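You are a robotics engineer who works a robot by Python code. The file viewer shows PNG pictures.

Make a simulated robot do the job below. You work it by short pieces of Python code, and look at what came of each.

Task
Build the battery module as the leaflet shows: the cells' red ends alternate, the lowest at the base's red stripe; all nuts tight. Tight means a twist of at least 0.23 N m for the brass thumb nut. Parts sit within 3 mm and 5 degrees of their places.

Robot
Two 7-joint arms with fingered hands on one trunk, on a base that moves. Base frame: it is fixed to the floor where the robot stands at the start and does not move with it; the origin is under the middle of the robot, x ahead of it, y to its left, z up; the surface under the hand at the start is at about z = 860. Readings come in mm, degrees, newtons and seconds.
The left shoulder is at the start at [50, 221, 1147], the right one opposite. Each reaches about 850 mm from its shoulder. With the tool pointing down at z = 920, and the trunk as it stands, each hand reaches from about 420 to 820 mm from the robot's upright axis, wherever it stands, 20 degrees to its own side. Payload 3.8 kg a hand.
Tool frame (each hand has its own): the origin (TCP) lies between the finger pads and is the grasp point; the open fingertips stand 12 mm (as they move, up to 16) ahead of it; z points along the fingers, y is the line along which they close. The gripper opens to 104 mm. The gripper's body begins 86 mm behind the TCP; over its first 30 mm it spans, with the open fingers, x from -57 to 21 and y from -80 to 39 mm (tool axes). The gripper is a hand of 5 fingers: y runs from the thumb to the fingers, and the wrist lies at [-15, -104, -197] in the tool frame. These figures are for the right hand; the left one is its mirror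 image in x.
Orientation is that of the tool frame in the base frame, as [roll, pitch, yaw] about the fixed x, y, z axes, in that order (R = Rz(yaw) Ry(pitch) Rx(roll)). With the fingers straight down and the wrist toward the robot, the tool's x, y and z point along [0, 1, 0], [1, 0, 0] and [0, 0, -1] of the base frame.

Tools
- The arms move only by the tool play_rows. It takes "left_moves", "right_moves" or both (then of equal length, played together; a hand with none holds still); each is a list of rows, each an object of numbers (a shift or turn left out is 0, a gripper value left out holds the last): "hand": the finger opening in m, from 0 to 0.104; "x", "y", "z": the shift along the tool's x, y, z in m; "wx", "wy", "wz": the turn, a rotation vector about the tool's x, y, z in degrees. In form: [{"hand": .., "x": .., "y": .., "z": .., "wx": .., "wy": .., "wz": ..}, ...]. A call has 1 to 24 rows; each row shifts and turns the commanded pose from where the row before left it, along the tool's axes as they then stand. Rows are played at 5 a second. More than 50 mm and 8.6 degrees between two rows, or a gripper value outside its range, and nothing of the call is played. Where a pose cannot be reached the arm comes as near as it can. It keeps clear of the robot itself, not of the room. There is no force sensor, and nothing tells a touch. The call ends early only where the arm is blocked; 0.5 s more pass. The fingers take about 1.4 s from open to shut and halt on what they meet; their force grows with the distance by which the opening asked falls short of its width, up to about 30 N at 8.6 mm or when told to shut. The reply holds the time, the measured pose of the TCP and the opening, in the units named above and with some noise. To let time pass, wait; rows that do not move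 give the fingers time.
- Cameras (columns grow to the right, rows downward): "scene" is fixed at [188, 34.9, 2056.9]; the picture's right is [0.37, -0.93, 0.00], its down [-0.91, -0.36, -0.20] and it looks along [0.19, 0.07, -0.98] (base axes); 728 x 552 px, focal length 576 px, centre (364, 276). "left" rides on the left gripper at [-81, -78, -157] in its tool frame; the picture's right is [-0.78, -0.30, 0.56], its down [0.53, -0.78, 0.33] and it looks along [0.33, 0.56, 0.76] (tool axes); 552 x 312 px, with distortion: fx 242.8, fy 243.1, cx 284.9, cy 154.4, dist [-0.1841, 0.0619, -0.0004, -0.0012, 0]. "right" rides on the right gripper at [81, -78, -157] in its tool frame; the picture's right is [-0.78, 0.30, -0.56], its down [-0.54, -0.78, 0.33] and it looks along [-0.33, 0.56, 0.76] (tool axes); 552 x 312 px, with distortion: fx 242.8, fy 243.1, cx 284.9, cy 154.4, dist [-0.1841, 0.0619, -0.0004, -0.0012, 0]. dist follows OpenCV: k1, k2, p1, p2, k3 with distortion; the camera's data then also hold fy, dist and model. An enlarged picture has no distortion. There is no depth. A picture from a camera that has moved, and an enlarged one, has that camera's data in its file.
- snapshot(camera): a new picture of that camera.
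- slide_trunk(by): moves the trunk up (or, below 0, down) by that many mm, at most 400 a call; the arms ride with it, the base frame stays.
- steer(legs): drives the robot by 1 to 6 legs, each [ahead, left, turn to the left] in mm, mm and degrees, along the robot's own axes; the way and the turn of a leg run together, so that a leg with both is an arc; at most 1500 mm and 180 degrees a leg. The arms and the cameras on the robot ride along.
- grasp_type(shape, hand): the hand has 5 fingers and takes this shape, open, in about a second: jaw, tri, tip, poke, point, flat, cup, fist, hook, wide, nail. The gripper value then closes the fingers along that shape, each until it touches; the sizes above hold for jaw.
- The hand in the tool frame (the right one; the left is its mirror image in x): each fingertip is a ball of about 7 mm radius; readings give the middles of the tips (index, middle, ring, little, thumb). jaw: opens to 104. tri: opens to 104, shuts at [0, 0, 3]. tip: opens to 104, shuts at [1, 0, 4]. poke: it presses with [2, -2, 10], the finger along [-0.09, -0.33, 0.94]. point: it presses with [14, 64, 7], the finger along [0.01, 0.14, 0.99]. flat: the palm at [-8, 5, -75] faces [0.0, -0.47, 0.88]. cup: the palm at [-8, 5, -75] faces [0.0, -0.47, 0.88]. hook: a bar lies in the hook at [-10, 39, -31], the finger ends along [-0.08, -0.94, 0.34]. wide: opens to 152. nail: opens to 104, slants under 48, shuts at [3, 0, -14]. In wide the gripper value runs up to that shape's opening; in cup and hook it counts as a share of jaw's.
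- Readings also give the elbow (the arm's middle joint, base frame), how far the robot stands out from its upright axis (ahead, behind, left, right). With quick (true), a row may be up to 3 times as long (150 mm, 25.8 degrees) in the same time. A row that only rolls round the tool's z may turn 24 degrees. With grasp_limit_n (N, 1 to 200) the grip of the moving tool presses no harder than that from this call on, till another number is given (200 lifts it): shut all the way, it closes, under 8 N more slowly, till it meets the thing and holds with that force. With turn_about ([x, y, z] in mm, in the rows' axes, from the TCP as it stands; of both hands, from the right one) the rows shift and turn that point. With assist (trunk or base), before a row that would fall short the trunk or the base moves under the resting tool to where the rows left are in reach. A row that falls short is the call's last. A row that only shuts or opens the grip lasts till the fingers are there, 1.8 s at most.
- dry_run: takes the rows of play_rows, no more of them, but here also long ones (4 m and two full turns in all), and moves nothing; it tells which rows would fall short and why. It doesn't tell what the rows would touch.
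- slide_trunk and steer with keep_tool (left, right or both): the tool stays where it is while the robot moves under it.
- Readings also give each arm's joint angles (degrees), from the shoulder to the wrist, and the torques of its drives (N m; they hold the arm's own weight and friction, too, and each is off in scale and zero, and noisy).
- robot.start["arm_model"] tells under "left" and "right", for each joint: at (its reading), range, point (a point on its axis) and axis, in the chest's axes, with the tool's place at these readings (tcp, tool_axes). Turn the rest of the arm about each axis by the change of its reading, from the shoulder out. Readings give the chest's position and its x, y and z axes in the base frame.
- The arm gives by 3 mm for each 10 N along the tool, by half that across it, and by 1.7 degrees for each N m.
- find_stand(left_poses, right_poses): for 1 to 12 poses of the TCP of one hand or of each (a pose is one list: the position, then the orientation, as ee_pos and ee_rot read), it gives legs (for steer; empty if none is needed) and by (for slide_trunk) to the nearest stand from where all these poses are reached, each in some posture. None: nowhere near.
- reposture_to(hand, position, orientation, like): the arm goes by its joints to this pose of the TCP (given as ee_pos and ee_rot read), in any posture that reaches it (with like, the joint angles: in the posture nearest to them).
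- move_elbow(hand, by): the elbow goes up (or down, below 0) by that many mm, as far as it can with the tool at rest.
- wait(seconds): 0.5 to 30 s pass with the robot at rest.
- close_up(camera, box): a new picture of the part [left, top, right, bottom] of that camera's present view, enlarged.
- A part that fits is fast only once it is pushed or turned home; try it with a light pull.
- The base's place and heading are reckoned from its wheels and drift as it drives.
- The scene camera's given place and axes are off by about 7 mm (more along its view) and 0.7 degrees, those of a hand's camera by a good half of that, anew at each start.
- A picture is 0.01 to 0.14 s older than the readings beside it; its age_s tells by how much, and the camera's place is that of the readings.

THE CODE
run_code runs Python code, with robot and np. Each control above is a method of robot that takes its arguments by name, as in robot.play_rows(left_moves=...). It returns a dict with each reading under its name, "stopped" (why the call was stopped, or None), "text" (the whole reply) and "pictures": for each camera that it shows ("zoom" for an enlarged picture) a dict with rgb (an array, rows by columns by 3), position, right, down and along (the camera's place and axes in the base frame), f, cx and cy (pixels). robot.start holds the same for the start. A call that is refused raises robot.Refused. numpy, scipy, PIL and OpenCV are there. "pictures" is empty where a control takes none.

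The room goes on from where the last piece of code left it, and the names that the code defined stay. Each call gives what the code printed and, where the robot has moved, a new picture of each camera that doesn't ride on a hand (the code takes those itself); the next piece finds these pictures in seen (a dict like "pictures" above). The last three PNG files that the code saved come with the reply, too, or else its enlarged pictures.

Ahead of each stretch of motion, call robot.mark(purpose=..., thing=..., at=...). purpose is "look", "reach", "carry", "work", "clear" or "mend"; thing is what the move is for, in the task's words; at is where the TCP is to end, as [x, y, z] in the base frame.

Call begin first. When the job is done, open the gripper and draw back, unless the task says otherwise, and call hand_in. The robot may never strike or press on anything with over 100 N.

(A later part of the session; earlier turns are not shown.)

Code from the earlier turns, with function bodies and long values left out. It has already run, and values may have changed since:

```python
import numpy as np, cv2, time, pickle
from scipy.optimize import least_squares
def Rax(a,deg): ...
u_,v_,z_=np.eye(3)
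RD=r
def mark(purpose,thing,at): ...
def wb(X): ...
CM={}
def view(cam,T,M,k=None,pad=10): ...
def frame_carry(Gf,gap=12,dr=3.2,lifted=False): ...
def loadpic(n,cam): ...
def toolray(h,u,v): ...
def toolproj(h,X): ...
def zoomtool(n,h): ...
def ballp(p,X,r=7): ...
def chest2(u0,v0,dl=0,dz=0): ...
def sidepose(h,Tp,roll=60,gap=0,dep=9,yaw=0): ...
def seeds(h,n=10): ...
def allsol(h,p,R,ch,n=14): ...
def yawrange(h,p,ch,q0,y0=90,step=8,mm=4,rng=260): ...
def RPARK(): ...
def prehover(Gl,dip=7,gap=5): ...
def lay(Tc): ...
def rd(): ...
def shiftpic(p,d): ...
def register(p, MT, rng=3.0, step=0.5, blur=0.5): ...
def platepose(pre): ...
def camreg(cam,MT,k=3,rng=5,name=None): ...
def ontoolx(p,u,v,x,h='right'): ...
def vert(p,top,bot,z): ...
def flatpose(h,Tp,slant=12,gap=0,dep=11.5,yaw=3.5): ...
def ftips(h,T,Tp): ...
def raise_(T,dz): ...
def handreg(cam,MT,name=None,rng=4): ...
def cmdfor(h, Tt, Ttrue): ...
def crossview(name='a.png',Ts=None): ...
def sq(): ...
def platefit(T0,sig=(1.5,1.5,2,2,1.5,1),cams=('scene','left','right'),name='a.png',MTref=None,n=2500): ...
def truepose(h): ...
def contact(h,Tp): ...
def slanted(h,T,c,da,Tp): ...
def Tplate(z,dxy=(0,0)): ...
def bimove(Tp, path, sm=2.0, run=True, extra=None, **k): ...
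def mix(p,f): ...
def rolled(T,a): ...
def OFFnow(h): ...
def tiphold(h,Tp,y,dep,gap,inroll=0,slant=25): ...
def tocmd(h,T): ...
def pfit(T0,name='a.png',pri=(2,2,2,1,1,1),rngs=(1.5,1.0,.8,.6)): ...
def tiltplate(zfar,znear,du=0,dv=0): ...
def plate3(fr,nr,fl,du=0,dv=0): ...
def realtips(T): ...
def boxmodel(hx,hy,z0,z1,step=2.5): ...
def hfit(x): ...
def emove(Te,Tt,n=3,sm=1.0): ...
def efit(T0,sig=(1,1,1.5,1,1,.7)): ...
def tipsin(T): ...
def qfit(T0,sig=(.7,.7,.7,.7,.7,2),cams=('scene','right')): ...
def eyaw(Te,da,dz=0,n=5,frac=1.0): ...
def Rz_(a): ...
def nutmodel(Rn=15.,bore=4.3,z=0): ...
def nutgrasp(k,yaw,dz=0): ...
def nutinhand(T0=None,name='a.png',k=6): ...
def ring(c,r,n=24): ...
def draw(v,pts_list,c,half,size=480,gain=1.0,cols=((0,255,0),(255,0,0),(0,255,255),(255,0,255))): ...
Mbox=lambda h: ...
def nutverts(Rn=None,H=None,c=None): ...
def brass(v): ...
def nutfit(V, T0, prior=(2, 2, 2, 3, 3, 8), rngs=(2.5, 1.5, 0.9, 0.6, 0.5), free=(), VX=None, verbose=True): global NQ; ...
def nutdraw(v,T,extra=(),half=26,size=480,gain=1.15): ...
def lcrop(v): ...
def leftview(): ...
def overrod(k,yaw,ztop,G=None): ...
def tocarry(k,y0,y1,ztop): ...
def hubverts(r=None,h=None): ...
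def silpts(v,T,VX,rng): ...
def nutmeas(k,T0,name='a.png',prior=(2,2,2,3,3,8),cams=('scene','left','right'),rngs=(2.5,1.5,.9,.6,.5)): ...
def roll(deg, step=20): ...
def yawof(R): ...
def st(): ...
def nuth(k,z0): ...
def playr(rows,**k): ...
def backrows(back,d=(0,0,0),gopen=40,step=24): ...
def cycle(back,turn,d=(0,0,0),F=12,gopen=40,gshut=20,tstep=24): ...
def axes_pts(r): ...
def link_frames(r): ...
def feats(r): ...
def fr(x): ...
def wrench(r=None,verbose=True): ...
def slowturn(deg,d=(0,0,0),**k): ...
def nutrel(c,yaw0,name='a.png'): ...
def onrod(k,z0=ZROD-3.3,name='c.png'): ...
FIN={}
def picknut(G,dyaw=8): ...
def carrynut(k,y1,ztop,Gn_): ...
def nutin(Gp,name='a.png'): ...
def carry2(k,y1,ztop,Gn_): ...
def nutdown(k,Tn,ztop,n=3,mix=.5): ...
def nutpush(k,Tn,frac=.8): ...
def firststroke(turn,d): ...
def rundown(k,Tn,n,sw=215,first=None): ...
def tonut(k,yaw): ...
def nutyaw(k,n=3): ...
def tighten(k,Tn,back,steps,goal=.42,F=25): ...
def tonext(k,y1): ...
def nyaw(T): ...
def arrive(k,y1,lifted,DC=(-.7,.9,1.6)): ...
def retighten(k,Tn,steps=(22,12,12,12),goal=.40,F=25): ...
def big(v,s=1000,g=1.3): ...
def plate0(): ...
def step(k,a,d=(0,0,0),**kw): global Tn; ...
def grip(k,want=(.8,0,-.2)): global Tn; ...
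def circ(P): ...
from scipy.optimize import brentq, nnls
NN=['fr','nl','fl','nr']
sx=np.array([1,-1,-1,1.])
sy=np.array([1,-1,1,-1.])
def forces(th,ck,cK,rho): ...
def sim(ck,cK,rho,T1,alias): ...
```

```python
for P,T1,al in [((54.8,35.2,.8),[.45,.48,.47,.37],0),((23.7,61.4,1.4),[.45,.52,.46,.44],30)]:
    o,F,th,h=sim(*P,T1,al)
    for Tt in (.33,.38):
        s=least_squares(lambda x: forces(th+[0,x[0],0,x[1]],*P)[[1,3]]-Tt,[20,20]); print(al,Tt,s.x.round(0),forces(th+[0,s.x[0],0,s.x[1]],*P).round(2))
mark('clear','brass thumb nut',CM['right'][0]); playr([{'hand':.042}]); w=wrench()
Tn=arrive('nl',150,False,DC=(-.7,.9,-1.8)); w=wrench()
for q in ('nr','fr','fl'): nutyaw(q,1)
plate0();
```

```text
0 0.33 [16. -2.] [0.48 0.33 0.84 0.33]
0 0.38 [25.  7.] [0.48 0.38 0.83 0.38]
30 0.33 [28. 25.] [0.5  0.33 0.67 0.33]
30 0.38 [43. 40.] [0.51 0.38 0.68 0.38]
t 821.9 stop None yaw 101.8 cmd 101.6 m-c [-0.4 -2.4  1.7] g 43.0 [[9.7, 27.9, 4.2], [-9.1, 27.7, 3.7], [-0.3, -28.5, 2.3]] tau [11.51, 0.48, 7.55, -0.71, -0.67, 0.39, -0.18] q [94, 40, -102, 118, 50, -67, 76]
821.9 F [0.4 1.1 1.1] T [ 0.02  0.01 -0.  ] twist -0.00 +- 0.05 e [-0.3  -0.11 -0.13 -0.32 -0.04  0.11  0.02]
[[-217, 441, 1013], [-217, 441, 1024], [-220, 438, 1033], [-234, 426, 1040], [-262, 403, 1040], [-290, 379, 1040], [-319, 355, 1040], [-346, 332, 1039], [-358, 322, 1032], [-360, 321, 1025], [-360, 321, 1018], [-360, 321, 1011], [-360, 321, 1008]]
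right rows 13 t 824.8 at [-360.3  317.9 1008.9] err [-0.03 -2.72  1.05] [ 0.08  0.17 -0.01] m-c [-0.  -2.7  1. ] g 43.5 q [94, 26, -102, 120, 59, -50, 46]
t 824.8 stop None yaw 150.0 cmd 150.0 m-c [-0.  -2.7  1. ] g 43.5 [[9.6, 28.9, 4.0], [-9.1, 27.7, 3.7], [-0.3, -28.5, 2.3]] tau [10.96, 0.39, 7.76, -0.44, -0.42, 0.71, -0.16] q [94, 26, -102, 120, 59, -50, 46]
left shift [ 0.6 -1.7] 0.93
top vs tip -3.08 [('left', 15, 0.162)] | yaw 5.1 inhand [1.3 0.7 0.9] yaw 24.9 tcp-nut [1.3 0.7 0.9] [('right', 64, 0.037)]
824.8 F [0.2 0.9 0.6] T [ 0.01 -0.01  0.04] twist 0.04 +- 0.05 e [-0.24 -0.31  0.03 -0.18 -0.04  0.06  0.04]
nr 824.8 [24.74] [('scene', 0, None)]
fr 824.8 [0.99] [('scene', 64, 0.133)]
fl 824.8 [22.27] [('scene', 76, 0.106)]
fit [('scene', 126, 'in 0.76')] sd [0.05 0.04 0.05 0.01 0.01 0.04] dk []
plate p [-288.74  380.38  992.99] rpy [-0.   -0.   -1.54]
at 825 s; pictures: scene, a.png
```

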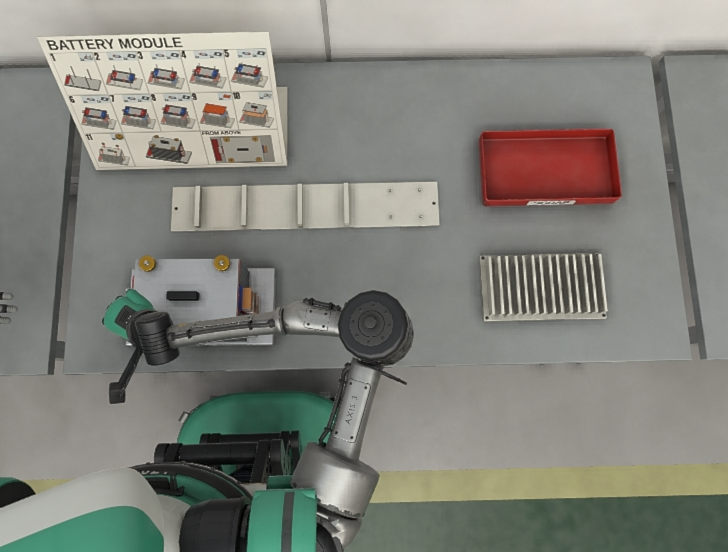

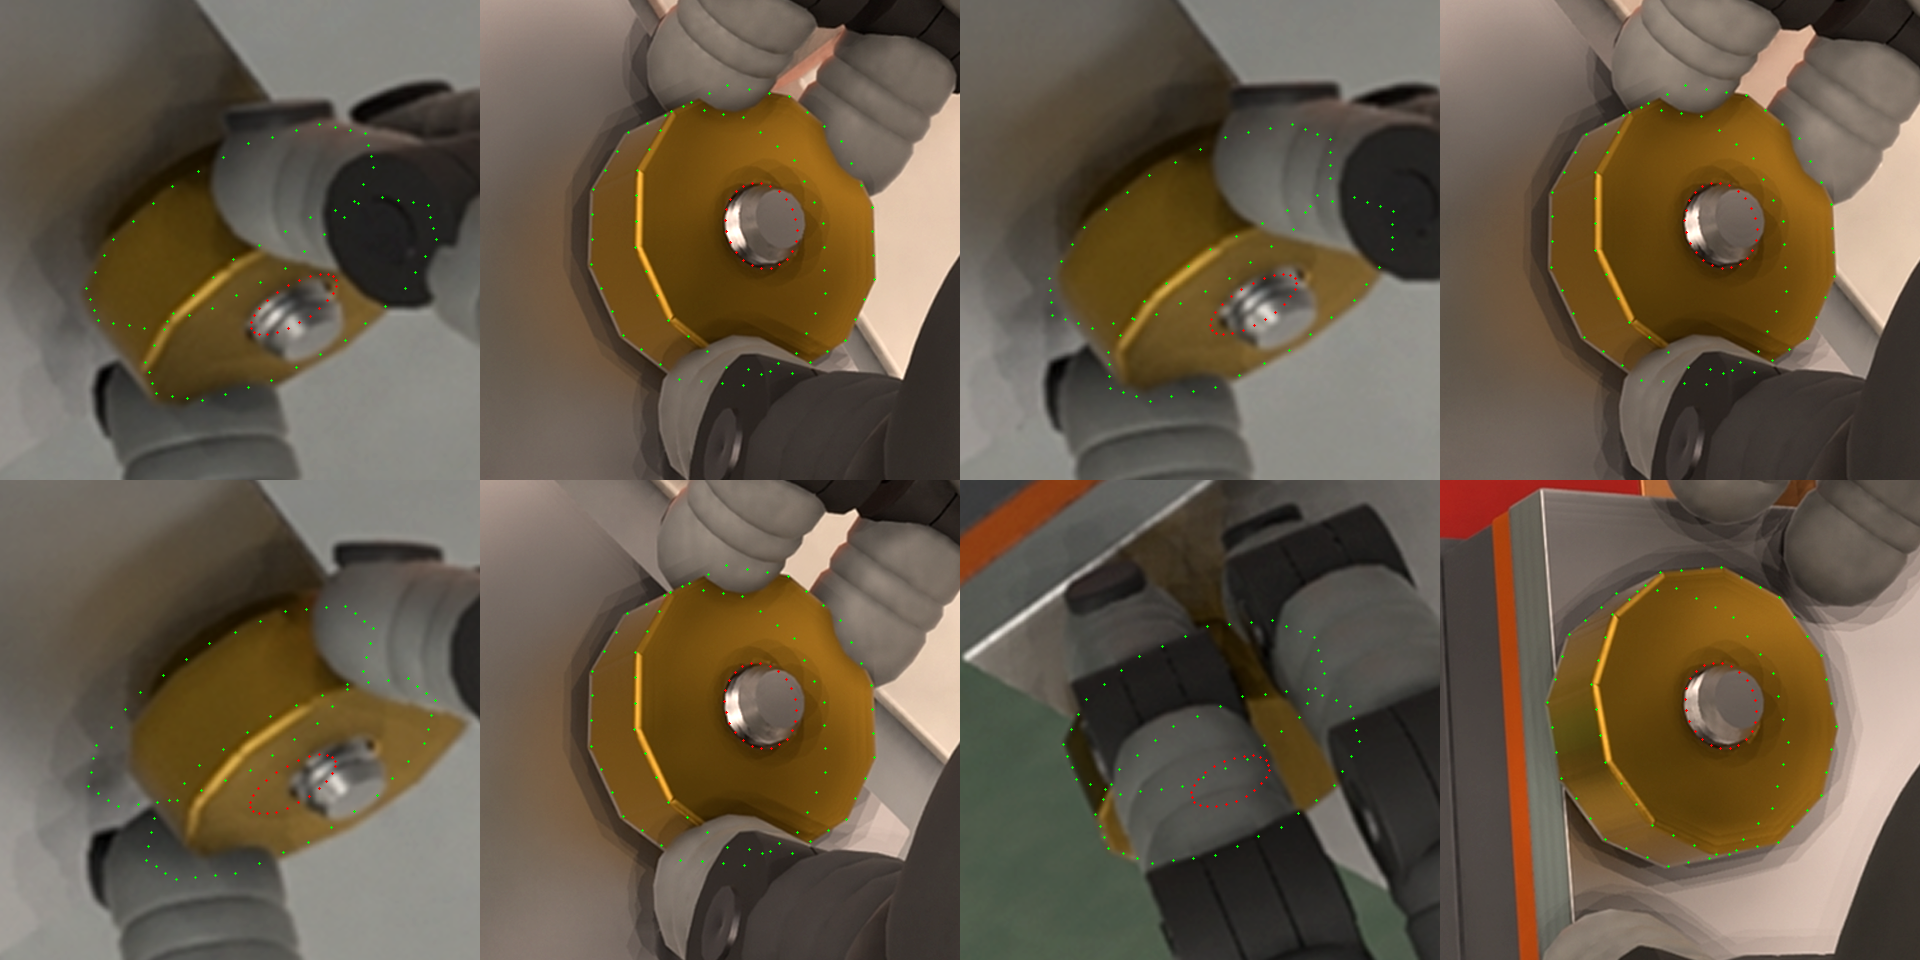

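```python
def reyaw(k):
    best=None
    vs=view('scene',(FIN[k][0]-[0,0,5],np.eye(3)),Mbox(20),k=6)
    for a in range(0,30,5):
        T,_=nutfit([vs],(FIN[k][0],Rax(z_,a)),prior=(.5,.5,.01,.01,.01,20),rngs=(1.2,.8,.6,.5),verbose=False)
        if NQ[0][2] is not None and (best is None or NQ[0][2]<best[0]): best=(NQ[0][2],T,NQ[0][1])
    if best: FIN[k]=(FIN[k][0],best[1][1]); print(k,'yaw %.1f'%nyaw(best[1]),best[0],best[2])
reyaw('fr')
mark('work','brass thumb nut',CM['right'][0])
playr([{'z':-.0009,'hand':.034},{'hand':.010}],grasp_limit_n=25); w=wrench(); print(circ(np.array(RD['right_fingertips'])[[0,1,4]]))
if circ(np.array(RD['right_fingertips'])[[0,1,4]])[1]>17.3:
    w=step('nl',17); print(circ(np.array(RD['right_fingertips'])[[0,1,4]]))
```

```text
fr yaw 5.6 0.05 67
t 826.3 stop None yaw 149.9 cmd 150.0 m-c [-0.1 -2.4  2.2] g 23.4 [[8.0, 19.0, 3.7], [-9.3, 17.8, 3.0], [1.3, -17.2, 2.0]] tau [11.51, 0.07, 7.99, -0.41, -0.38, 0.74, -0.18] q [94, 26, -102, 120, 59, -51, 46]
826.3 F [ 0.2  0.6 -0.3] T [ 0.03 -0.    0.01] twist 0.01 +- 0.05 e [ 0.31 -0.63  0.25 -0.13 -0.    0.09  0.02]
(array([0.51, 1.67]), np.float64(18.882609904592584))
t 827.2 stop None yaw 133.3 cmd 133.0 m-c [-1.4 -4.3  2.5] g 22.1 [[9.1, 17.5, 2.9], [-8.4, 18.5, 3.0], [-3.8, -17.0, 2.0]] tau [11.87, 1.31, 7.63, -1.77, -0.83, 0.05, -0.18] q [94, 23, -101, 122, 51, -62, 68]
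827.2 F [-1.9  1.5  0.2] T [0.06 0.02 0.09] twist 0.09 +- 0.05 e [ 0.87  0.58  0.07 -1.47 -0.25 -0.34  0.02]
left shift [ 0.7 -1.4] 0.95
top vs tip -3.23 [('left', 25, 0.141)] | yaw 4.2 inhand [0.2 0.3 2.6] yaw 9.1 tcp-nut [ 0.4 -0.1  2.6] [('right', 44, 0.026)]
>> nut turned 0.9 of 17, twist 0.09
fr 827.2 [5.45] [('scene', 67, 0.059)]
nr 827.2 [25.22] [('scene', 28, 0.037)]
fl 827.2 [22.09] [('scene', 77, 0.096)]
fit [('scene', 130, 'in 0.75')] sd [0.05 0.04 0.05 0.01 0.01 0.04] dk []
plate p [-288.76  380.39  992.99] rpy [-0.   -0.   -1.56]
(array([-0.59,  1.46]), np.float64(18.739447352169933))
at 827 s; pictures: scene, a.png
```

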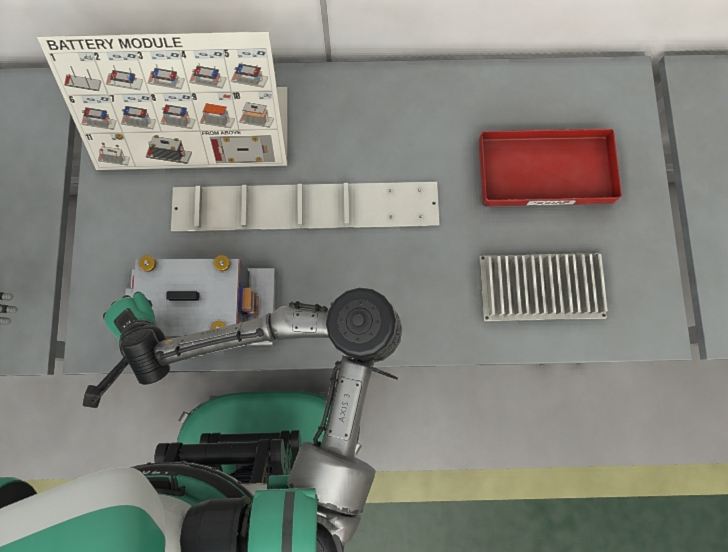

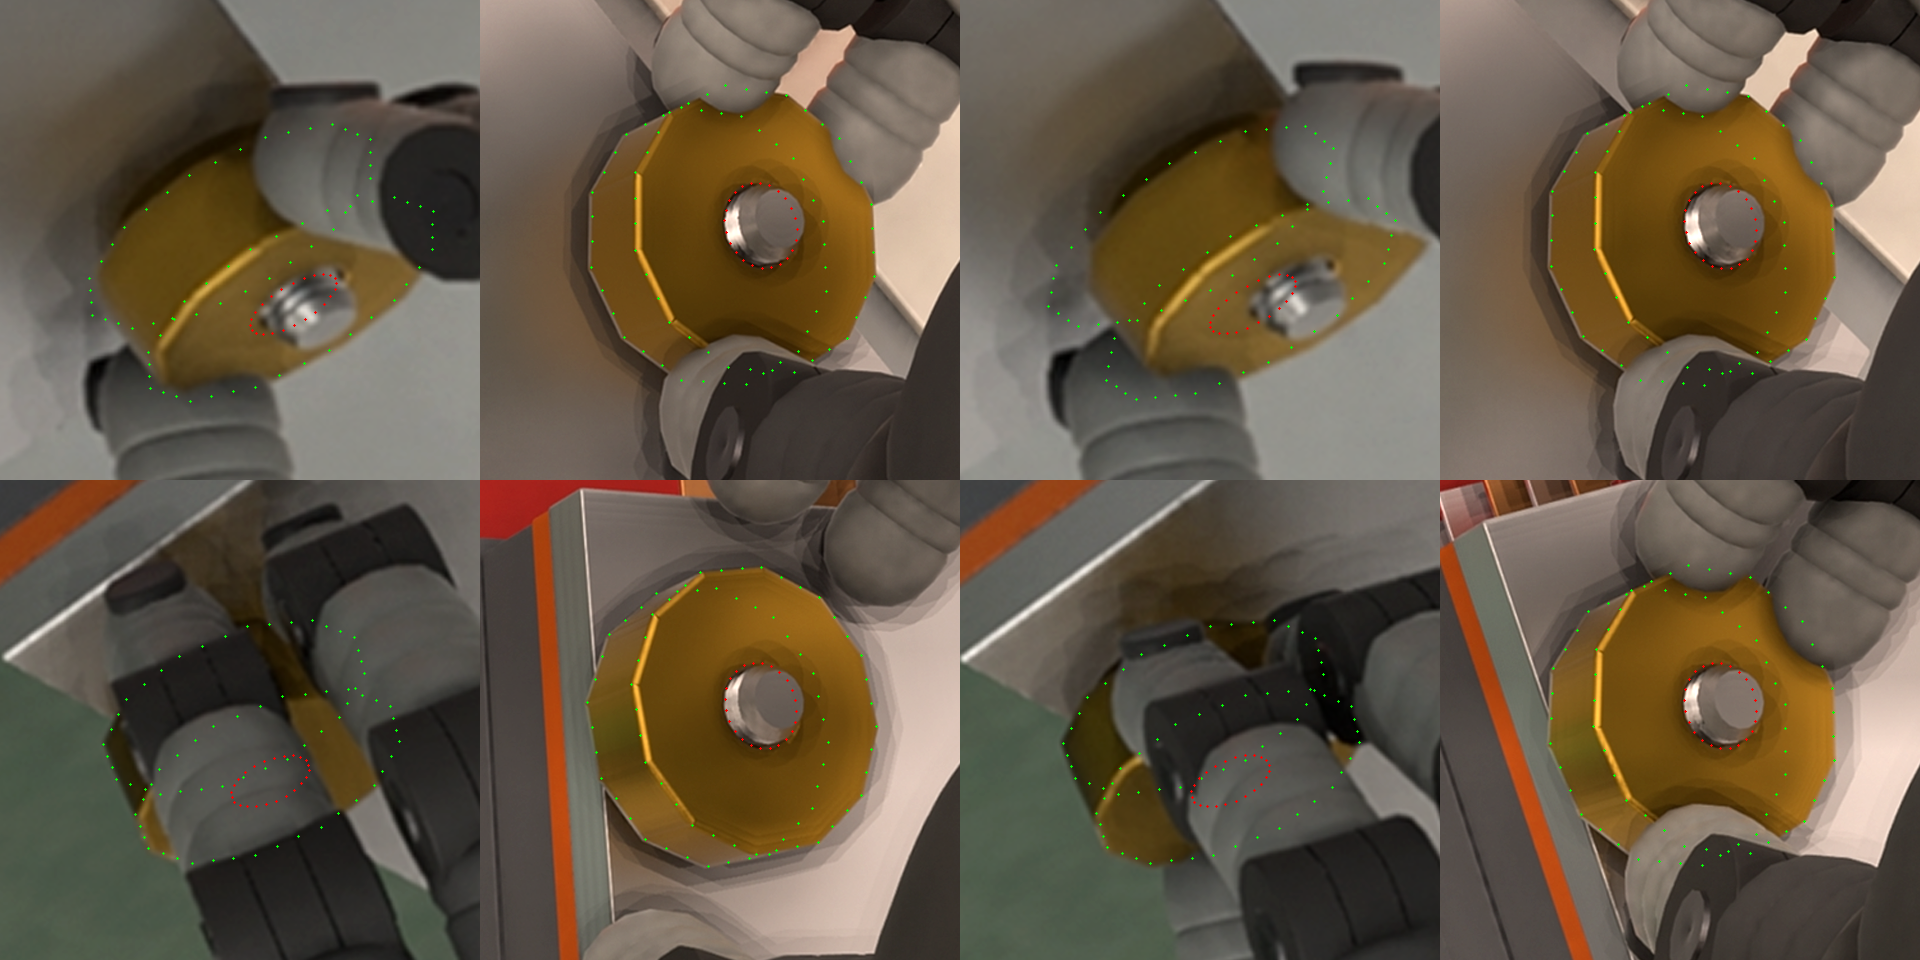

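```python
playr([{'z':.0011,'hand':.006}],grasp_limit_n=25); w=wrench(); print(circ(np.array(RD['right_fingertips'])[[0,1,4]]))
if circ(np.array(RD['right_fingertips'])[[0,1,4]])[1]>17.3:
    w=step('nl',12); print(circ(np.array(RD['right_fingertips'])[[0,1,4]]))
```

```text
t 827.7 stop None yaw 133.4 cmd 133.0 m-c [-0.2 -2.1  2.6] g 22.2 [[9.4, 17.5, 3.1], [-9.1, 17.5, 2.8], [-2.9, -17.3, 2.3]] tau [10.51, 0.57, 7.31, -1.59, -0.88, 0.48, -0.08] q [94, 23, -101, 122, 51, -62, 68]
827.7 F [0.3 3.8 3. ] T [0.02 0.   0.12] twist 0.12 +- 0.05 e [-0.52 -0.15 -0.25 -1.29 -0.3   0.09  0.12]
(array([0.15, 1.2 ]), np.float64(18.74548041050034))
t 828.4 stop None yaw 121.5 cmd 121.0 m-c [-0.1 -2.7  2.8] g 21.5 [[9.4, 17.5, 3.1], [-9.2, 16.0, 3.8], [-4.3, -17.0, 1.0]] tau [10.9, 0.31, 7.73, -1.61, -0.97, 0.37, 0.17] q [92, 19, -100, 122, 48, -72, 81]
828.4 F [1.6 3.6 1.8] T [ 0.04 -0.    0.37] twist 0.37 +- 0.05 e [-0.04 -0.34  0.28 -1.4  -0.3   0.15  0.37]
left shift [-0.4 -2.6] 0.94
top vs tip -3.23 [('left', 24, 0.127)] | yaw 2.1 inhand [1.6 0.3 3. ] yaw 29.4 tcp-nut [1.5 0.6 3. ] [('right', 45, 0.018)]
>> nut turned 2.1 of 12, twist 0.37
fr 828.4 [5.65] [('scene', 68, 0.053)]
nr 828.4 [25.08] [('scene', 33, 0.026)]
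fl 828.4 [21.91] [('scene', 77, 0.096)]
fit [('scene', 137, 'in 0.71')] sd [0.05 0.04 0.05 0.01 0.01 0.04] dk []
plate p [-288.76  380.38  992.99] rpy [-0.   -0.   -1.56]
(array([1.39, 0.71]), np.float64(18.601964927741633))
at 828 s; pictures: scene, a.png
```

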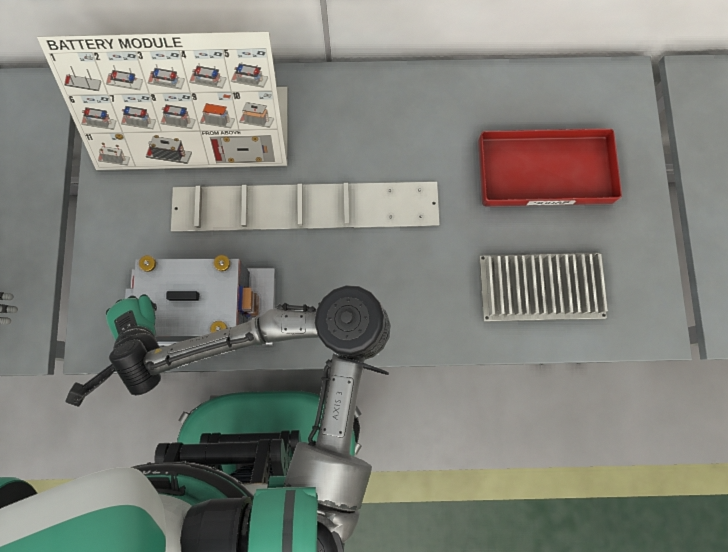

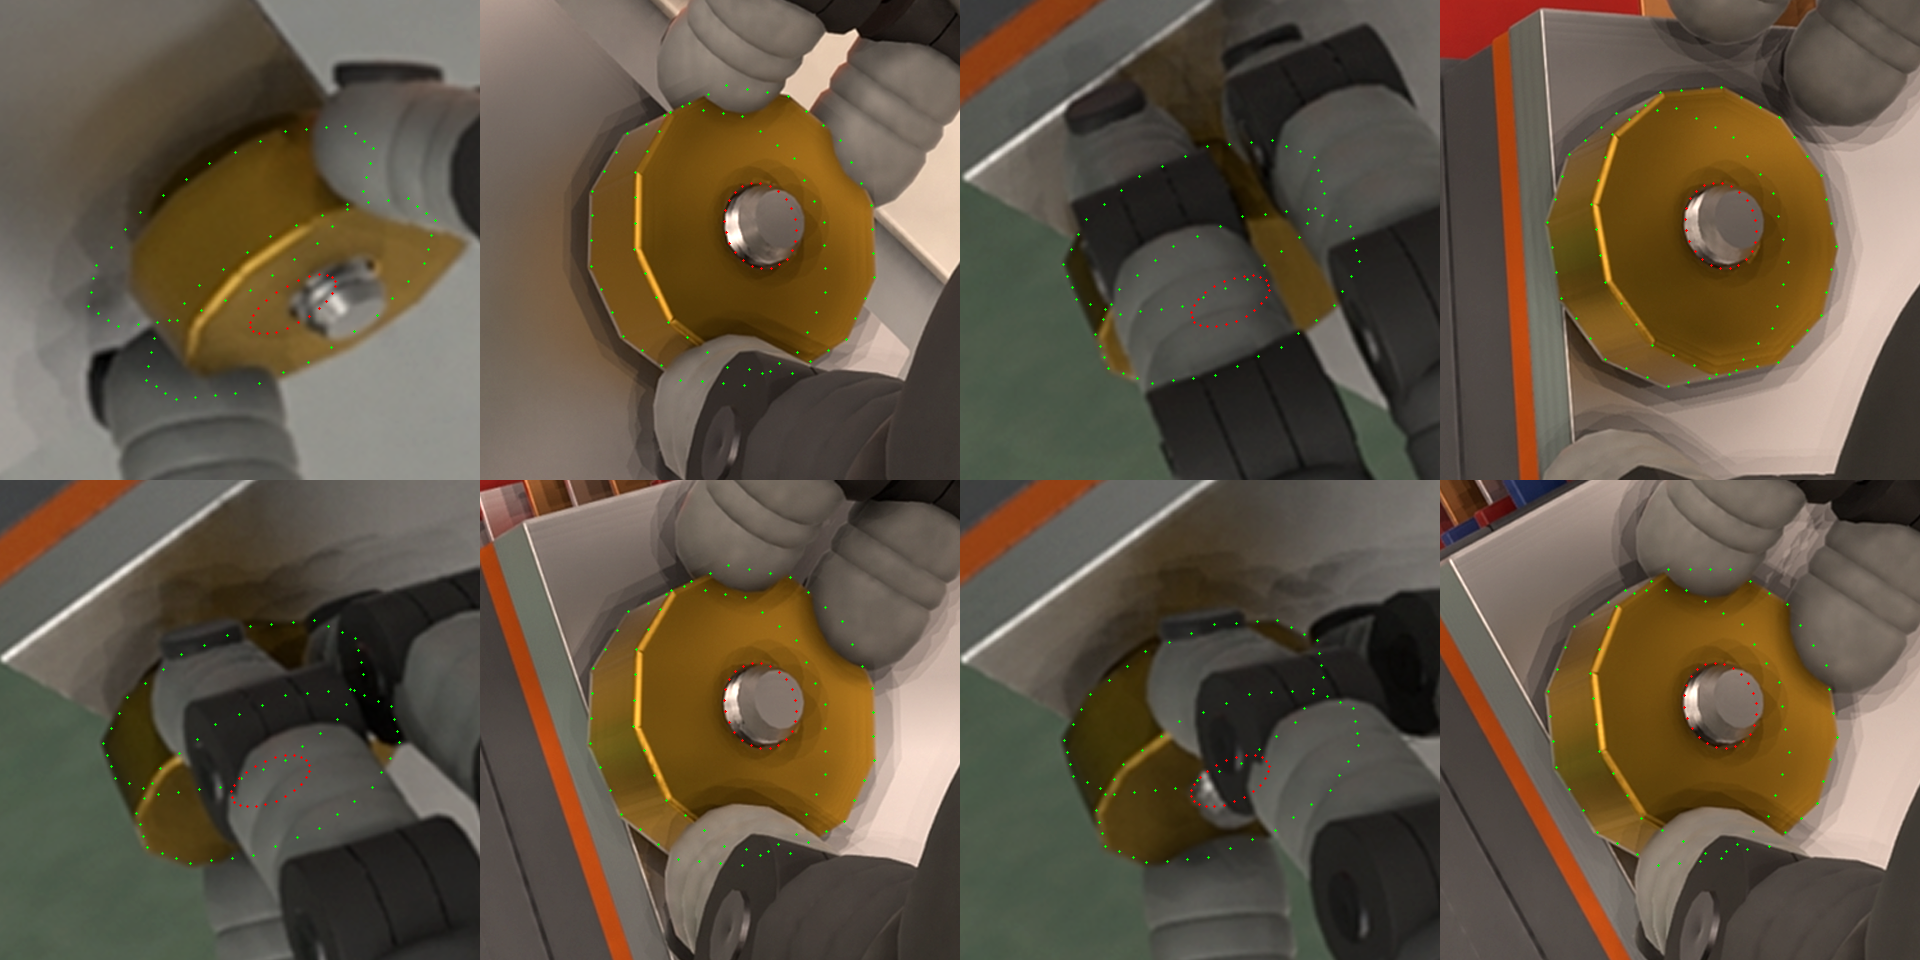

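```python
def sim(ck,cK,rho,T1,alias,extra=()):
    th=np.full(4,-1e3); f=lambda: forces(th,ck,cK,rho)
    for i in range(4):
        def g(x): th[i]=x; return f()[i]-T1[i]
        th[i]=brentq(g,-900,2000)
    o=[]
    th[0]+=26; o.append((f()[0],.45,.1))
    th[1]+=7.1; o.append((f()[1],.36,.08))
    th[2]+=49.2-alias; th[0]-=3.6; th[1]-=3.1; th[3]-=5.3; o.append((min(f()[2],.34),.34,.05))
    th[3]+=1.7; o.append((f()[3],.33,.05)); th[3]+=7.2; o.append((f()[3],.47,.05))
    th[0]+=.8; o.append((max(.27,f()[0]),.27,.15)); o.append((min(.27,f()[0]),.27,.05)); th[0]+=6.8; o.append((f()[0],.35,.05)); th[0]+=7.4; o.append((f()[0],.44,.05))
    th[1]+=3; o.append((f()[1],.37,.05))
    for i,d,T,s in extra:
        th[i]+=d; o.append((f()[i],T,s) if s>0 else (min(f()[i],T),T,-s))
    return o,f(),th.copy()
def fitall(extra=()):
    out=[]
    for alias in(0,30,60):
        def rs(x):
            o,F,th=sim(np.exp(x[0]),np.exp(x[1]),np.exp(x[2]),x[3:7],alias,extra)
            return np.r_[[(a-m)/s for a,m,s in o],(x[3:7]-[.46,.51,.46,.45])/[.12,.06,.1,.06],(x[2]-np.log(1.5))/.5]
        bs=min((least_squares(rs,np.r_[s0,.4,.46,.51,.46,.45],bounds=([0,-3,-2,.1,.1,.1,.1],[6,6,2,1,1,1,1])) for s0 in [(4,1),(3,4),(4.3,-1)]),key=lambda s:s.cost)
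        o,F,th=sim(*np.exp(bs.x[:3]),bs.x[3:7],alias,extra); out.append((np.exp(bs.x[:3]),th))
        print(alias,'cost %.1f'%(2*bs.cost),'ck,cK,rho',np.exp(bs.x[:3]).round(1),'T1',bs.x[3:].round(2),'now',dict(zip(NN,F.round(2).tolist())),'pred',[round(float(a),2) for a,_,_ in o])
    return out
FITS=fitall()
```

```text
0 cost 5.7 ck,cK,rho [113.   34.4   1. ] T1 [0.38 0.51 0.47 0.39] now {'fr': 0.42, 'nl': 0.35, 'fl': 0.77, 'nr': 0.42} pred [0.42, 0.4, 0.34, 0.4, 0.44, 0.35, 0.27, 0.38, 0.42, 0.35]
30 cost 2.8 ck,cK,rho [27.3 36.6  1.3] T1 [0.35 0.53 0.45 0.44] now {'fr': 0.48, 'nl': 0.33, 'fl': 0.68, 'nr': 0.31} pred [0.45, 0.41, 0.34, 0.35, 0.45, 0.27, 0.27, 0.36, 0.45, 0.33]
60 cost 5.3 ck,cK,rho [111.6  48.8   1.2] T1 [0.37 0.52 0.47 0.45] now {'fr': 0.43, 'nl': 0.37, 'fl': 0.52, 'nr': 0.39} pred [0.36, 0.34, 0.34, 0.38, 0.42, 0.36, 0.27, 0.39, 0.43, 0.37]
at 828 s; pictures: none, as the robot has not moved
```

```python
w=step('nl',8.4,d=(0,0,-.5)); print(circ(np.array(RD['right_fingertips'])[[0,1,4]]))
```

```text
t 829.1 stop None yaw 113.3 cmd 112.6 m-c [ 0.9 -1.9  3.7] g 22.0 [[9.4, 18.2, 2.8], [-9.4, 16.9, 2.4], [-5.8, -15.2, 1.1]] tau [9.85, -0.85, 7.54, -0.93, -0.85, 0.76, 0.3] q [92, 17, -100, 122, 47, -79, 89]
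829.1 F [4.5 3.1 3.2] T [ 0.01 -0.02  0.42] twist 0.42 +- 0.05 e [-1.05 -1.43  0.16 -0.77 -0.15  0.65  0.5 ]
left shift [-0.4 -2.6] 0.94
top vs tip -3.56 [('left', 29, 0.077)] | yaw 1.9 inhand [2.8 0.2 2.8] yaw 21.5 tcp-nut [2.7 0.9 2.8] [('right', 46, 0.017)]
>> nut turned 0.2 of 8, twist 0.42
fr 829.1 [5.44] [('scene', 67, 0.071)]
nr 829.1 [25.19] [('scene', 33, 0.024)]
fl 829.1 [21.9] [('scene', 77, 0.095)]
fit [('scene', 142, 'in 0.68')] sd [0.05 0.04 0.05 0.01 0.01 0.04] dk []
plate p [-288.76  380.37  992.99] rpy [-0.   -0.   -1.55]
(array([1.09, 1.82]), np.float64(18.36471996902804))
at 829 s; pictures: scene, a.png
```

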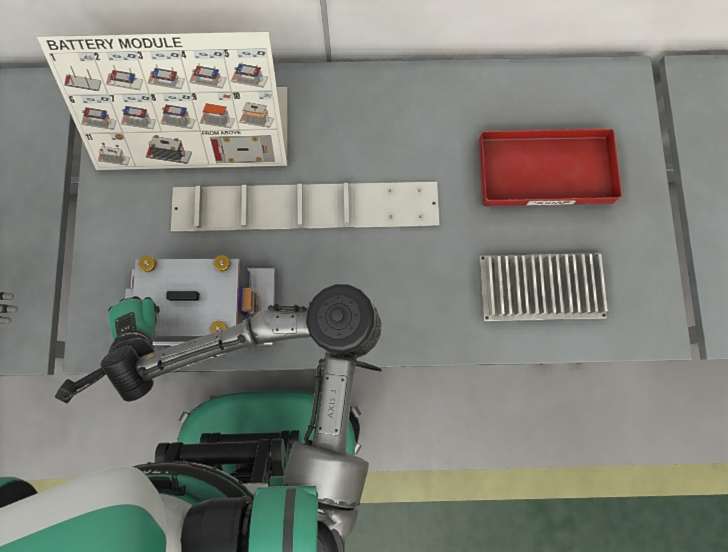

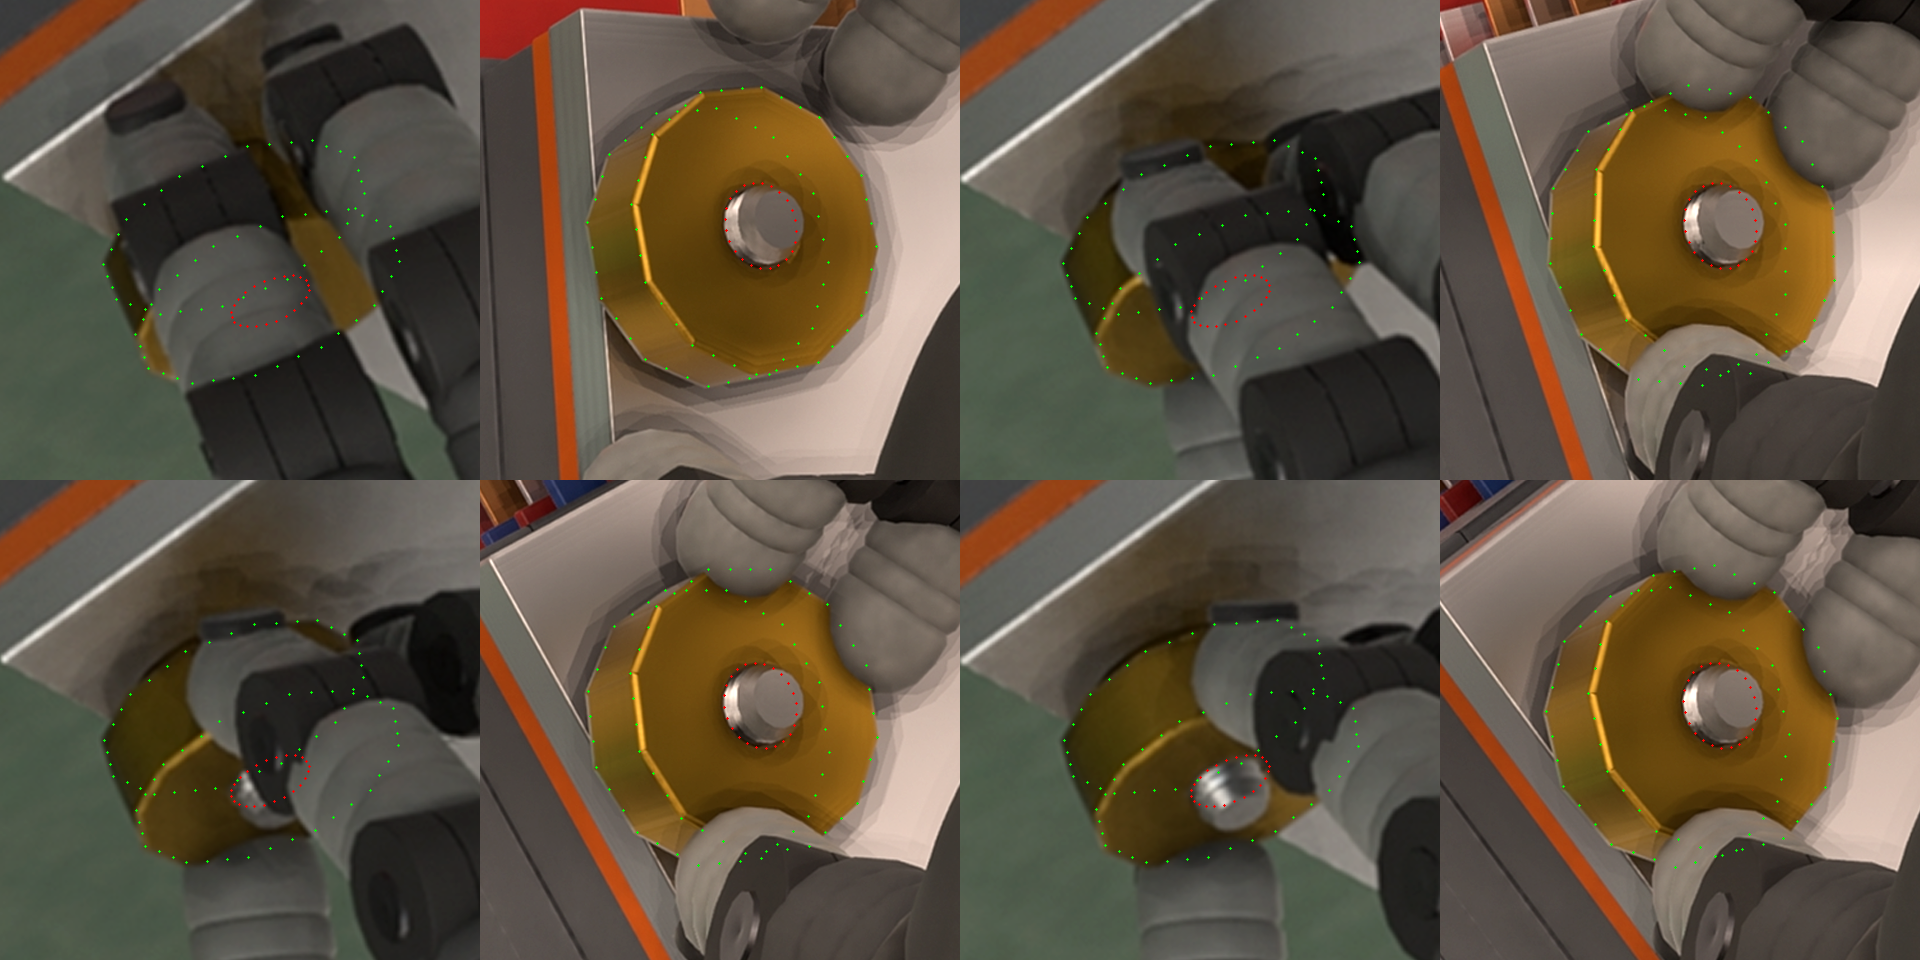

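```python
FITS=fitall([(1,.2,.46,-.05)])
```

```text
0 cost 8.4 ck,cK,rho [168.1  33.9   1.1] T1 [0.36 0.51 0.47 0.4 ] now {'fr': 0.42, 'nl': 0.4, 'fl': 0.71, 'nr': 0.42} pred [0.41, 0.43, 0.34, 0.4, 0.43, 0.36, 0.27, 0.39, 0.42, 0.4, 0.4]
30 cost 6.8 ck,cK,rho [36.6 29.3  1.2] T1 [0.3  0.55 0.45 0.43] now {'fr': 0.47, 'nl': 0.38, 'fl': 0.68, 'nr': 0.35} pred [0.42, 0.44, 0.34, 0.36, 0.44, 0.29, 0.27, 0.37, 0.45, 0.38, 0.38]
60 cost 7.3 ck,cK,rho [106.3  39.7   1.2] T1 [0.34 0.53 0.46 0.45] now {'fr': 0.44, 'nl': 0.4, 'fl': 0.5, 'nr': 0.39} pred [0.36, 0.38, 0.34, 0.38, 0.42, 0.36, 0.27, 0.39, 0.43, 0.4, 0.4]
at 829 s; pictures: none, as the robot has not moved
```

```python
mark('clear','brass thumb nut',CM['right'][0]); playr([{'hand':.042}]); w=wrench()
Tn=arrive('fl',140,False,DC=(-.7,.9,-2.4)); w=wrench()
for q in ('nr','fr','nl'): nutyaw(q,1)
plate0();
```

```text
t 830.6 stop None yaw 112.9 cmd 112.6 m-c [-0.9 -2.1  2.1] g 42.6 [[8.7, 28.6, 3.2], [-9.4, 27.7, 4.0], [-0.3, -29.3, 3.8]] tau [10.83, 0.74, 7.41, -0.12, -0.64, 0.12, -0.21] q [92, 16, -100, 122, 46, -79, 89]
830.6 F [-0.1 -0.2 -0.1] T [ 0.02  0.01 -0.01] twist -0.01 +- 0.05 e [-0.07  0.15  0.03  0.03  0.06  0.02 -0.01]
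[[-360, 321, 1012], [-360, 321, 1023], [-360, 325, 1033], [-360, 347, 1040], [-358, 384, 1040], [-357, 422, 1040], [-357, 441, 1034], [-357, 444, 1026], [-357, 444, 1019], [-357, 444, 1012], [-357, 444, 1008]]
right rows 11 t 833.1 at [-357.4  442.3 1010.2] err [-0.54 -2.18  1.78] [ 0.1  -0.06  0.1 ] m-c [-0.5 -2.2  1.8] g 42.6 q [91, 22, -97, 98, 67, -50, 35]
t 833.1 stop None yaw 140.1 cmd 140.0 m-c [-0.5 -2.2  1.8] g 42.6 [[8.7, 28.6, 3.2], [-8.5, 27.9, 3.4], [-0.1, -28.9, 3.0]] tau [13.12, 0.23, 8.12, -0.57, -0.33, 0.85, -0.2] q [91, 22, -97, 98, 67, -50, 35]
left shift [-0.5 -3.3] 0.93
top vs tip -3.38 [('left', 43, 0.057)] | yaw 22.5 inhand [ 1.6 -0.2  3.4] yaw 27.6 tcp-nut [0.9 1.4 3.4] [('right', 64, 0.016)]
833.1 F [0.2 1.2 1.1] T [ 0.   -0.   -0.01] twist -0.01 +- 0.05 e [-0.41 -0.35 -0.21 -0.12 -0.04  0.1  -0.  ]
nr 833.1 [25.24] [('scene', 57, 0.073)]
fr 833.1 [5.57] [('scene', 48, 0.06)]
nl 833.1 [3.71] [('scene', 69, 0.153)]
fit [('scene', 133, 'in 0.72')] sd [0.05 0.04 0.05 0.01 0.01 0.03] dk []
plate p [-288.82  380.59  992.99] rpy [-0.  -0.  -1.6]
at 833 s; pictures: scene, a.png
```

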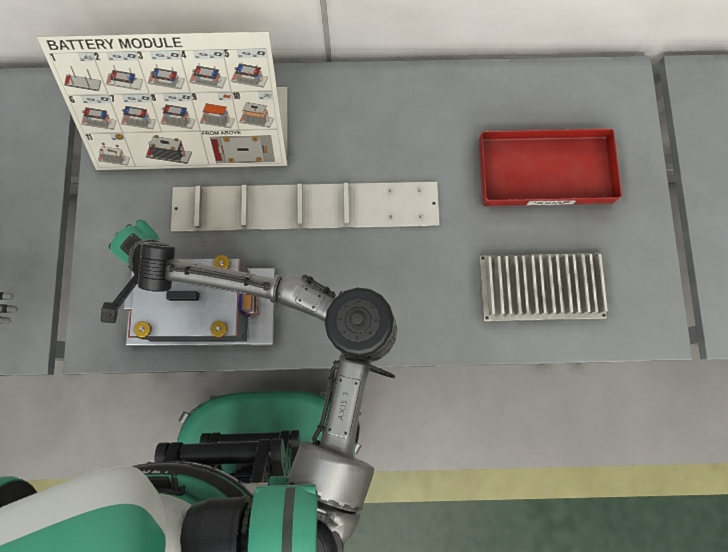

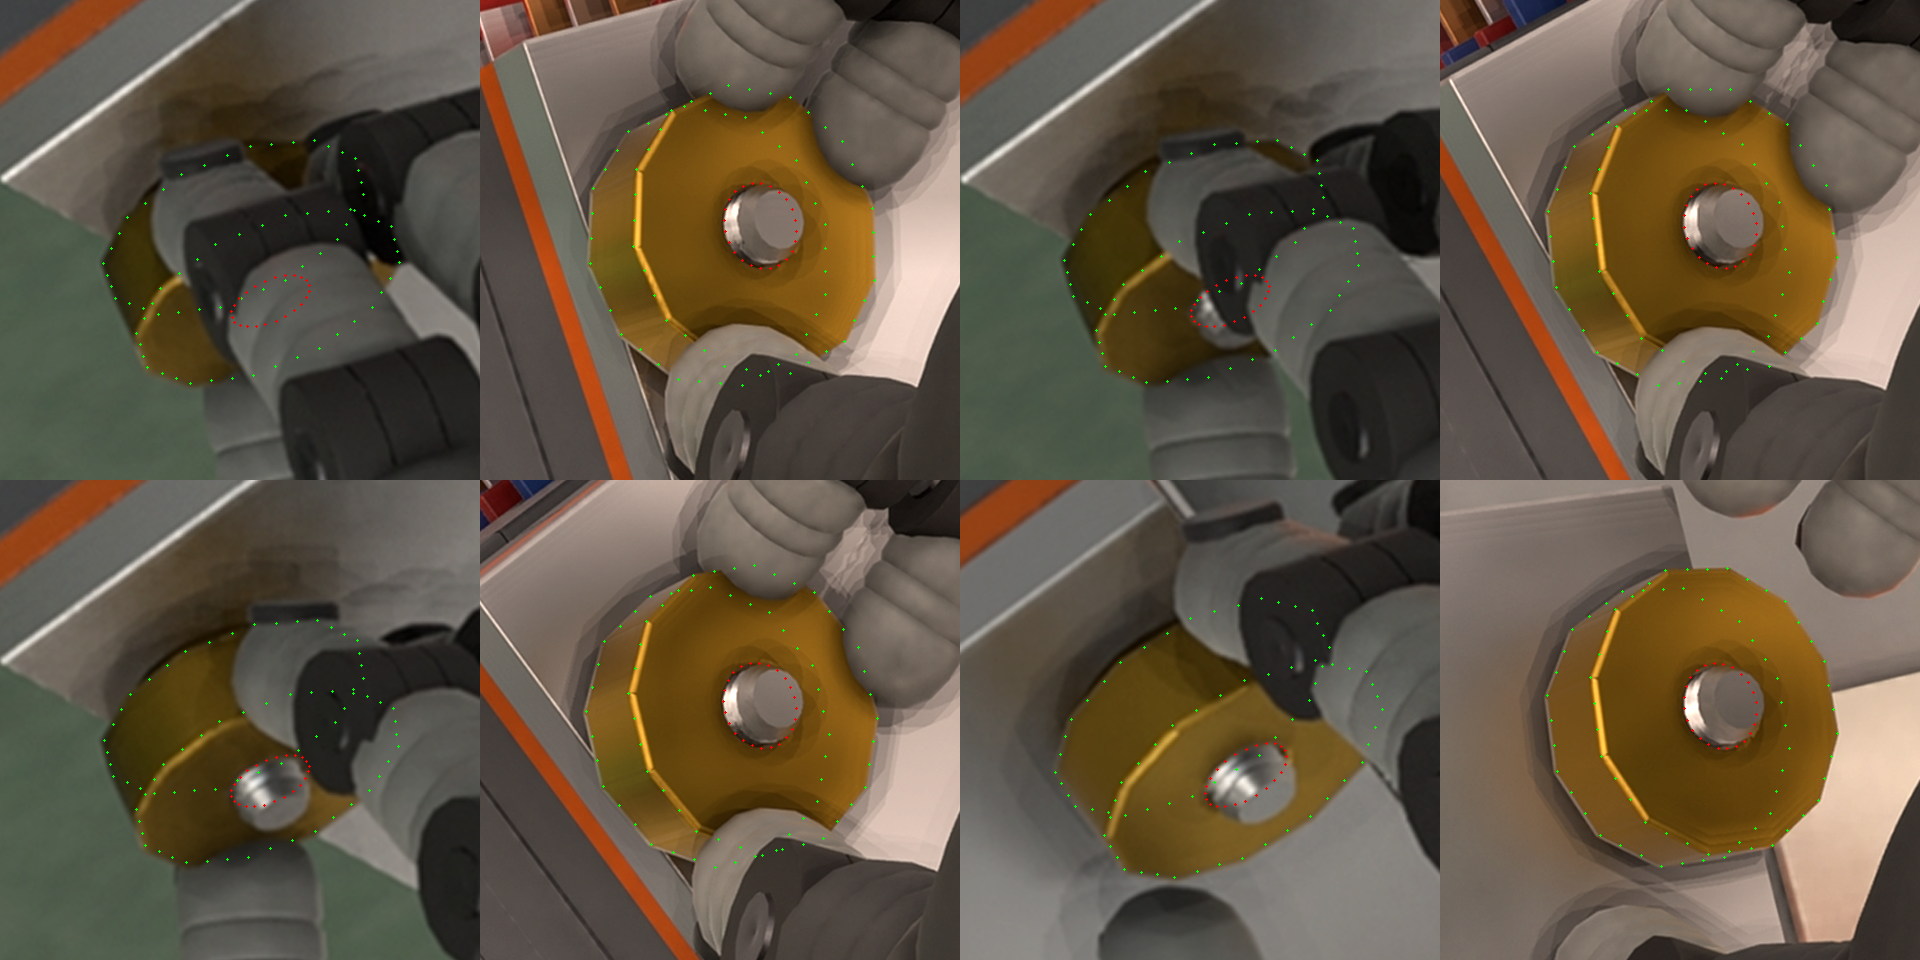

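```python
mark('work','brass thumb nut',CM['right'][0])
playr([{'z':.0016,'hand':.034},{'hand':.008}],grasp_limit_n=25); w=wrench(); print(circ(np.array(RD['right_fingertips'])[[0,1,4]]))
if circ(np.array(RD['right_fingertips'])[[0,1,4]])[1]>17.6:
    w=step('fl',17); print(circ(np.array(RD['right_fingertips'])[[0,1,4]]))
```

```text
t 834.6 stop None yaw 140.2 cmd 140.0 m-c [ 0.1 -1.8 -0.5] g 21.8 [[9.1, 17.8, 2.4], [-10.7, 16.9, 3.4], [-1.1, -17.2, 1.4]] tau [14.61, 0.92, 9.79, -0.62, -0.43, 1.3, -0.14] q [91, 22, -98, 98, 67, -50, 35]
834.6 F [-0.   1.5 -2.4] T [-0.01  0.05 -0.01] twist -0.01 +- 0.05 e [ 1.13  0.35  1.47 -0.21 -0.14  0.54  0.06]
(array([-0.08,  1.49]), np.float64(18.71661394426588))
t 835.5 stop None yaw 123.4 cmd 123.0 m-c [-0.2 -3.   0.7] g 20.1 [[10.3, 16.6, 3.7], [-10.7, 16.9, 3.4], [-4.3, -16.4, 1.3]] tau [14.77, 0.1, 9.95, -1.47, -1.08, 1.09, 0.02] q [90, 19, -98, 100, 56, -59, 59]
835.5 F [ 0.8  4.3 -1.7] T [0.02 0.01 0.16] twist 0.16 +- 0.05 e [ 1.49 -0.45  1.79 -1.06 -0.58  0.58  0.22]
left shift [-0.9 -3.3] 0.95
top vs tip -3.51 [('left', 38, 0.081)] | yaw 22.1 inhand [0.6 1.3 0.3] yaw 11.3 tcp-nut [ 1.2 -0.7  0.3] [('right', 48, 0.014)]
>> nut turned 0.4 of 17, twist 0.16
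fr 835.5 [5.54] [('scene', 66, 0.048)]
nl 835.5 [3.64] [('scene', 70, 0.13)]
nr 835.5 [25.11] [('scene', 57, 0.082)]
fit [('scene', 168, 'in 0.74')] sd [0.05 0.03 0.05 0.01 0.01 0.03] dk []
plate p [-288.85  380.55  992.98] rpy [-0.  -0.  -1.6]
(array([-0.42,  1.61]), np.float64(18.425398614172437))
at 835 s; pictures: scene, a.png
```

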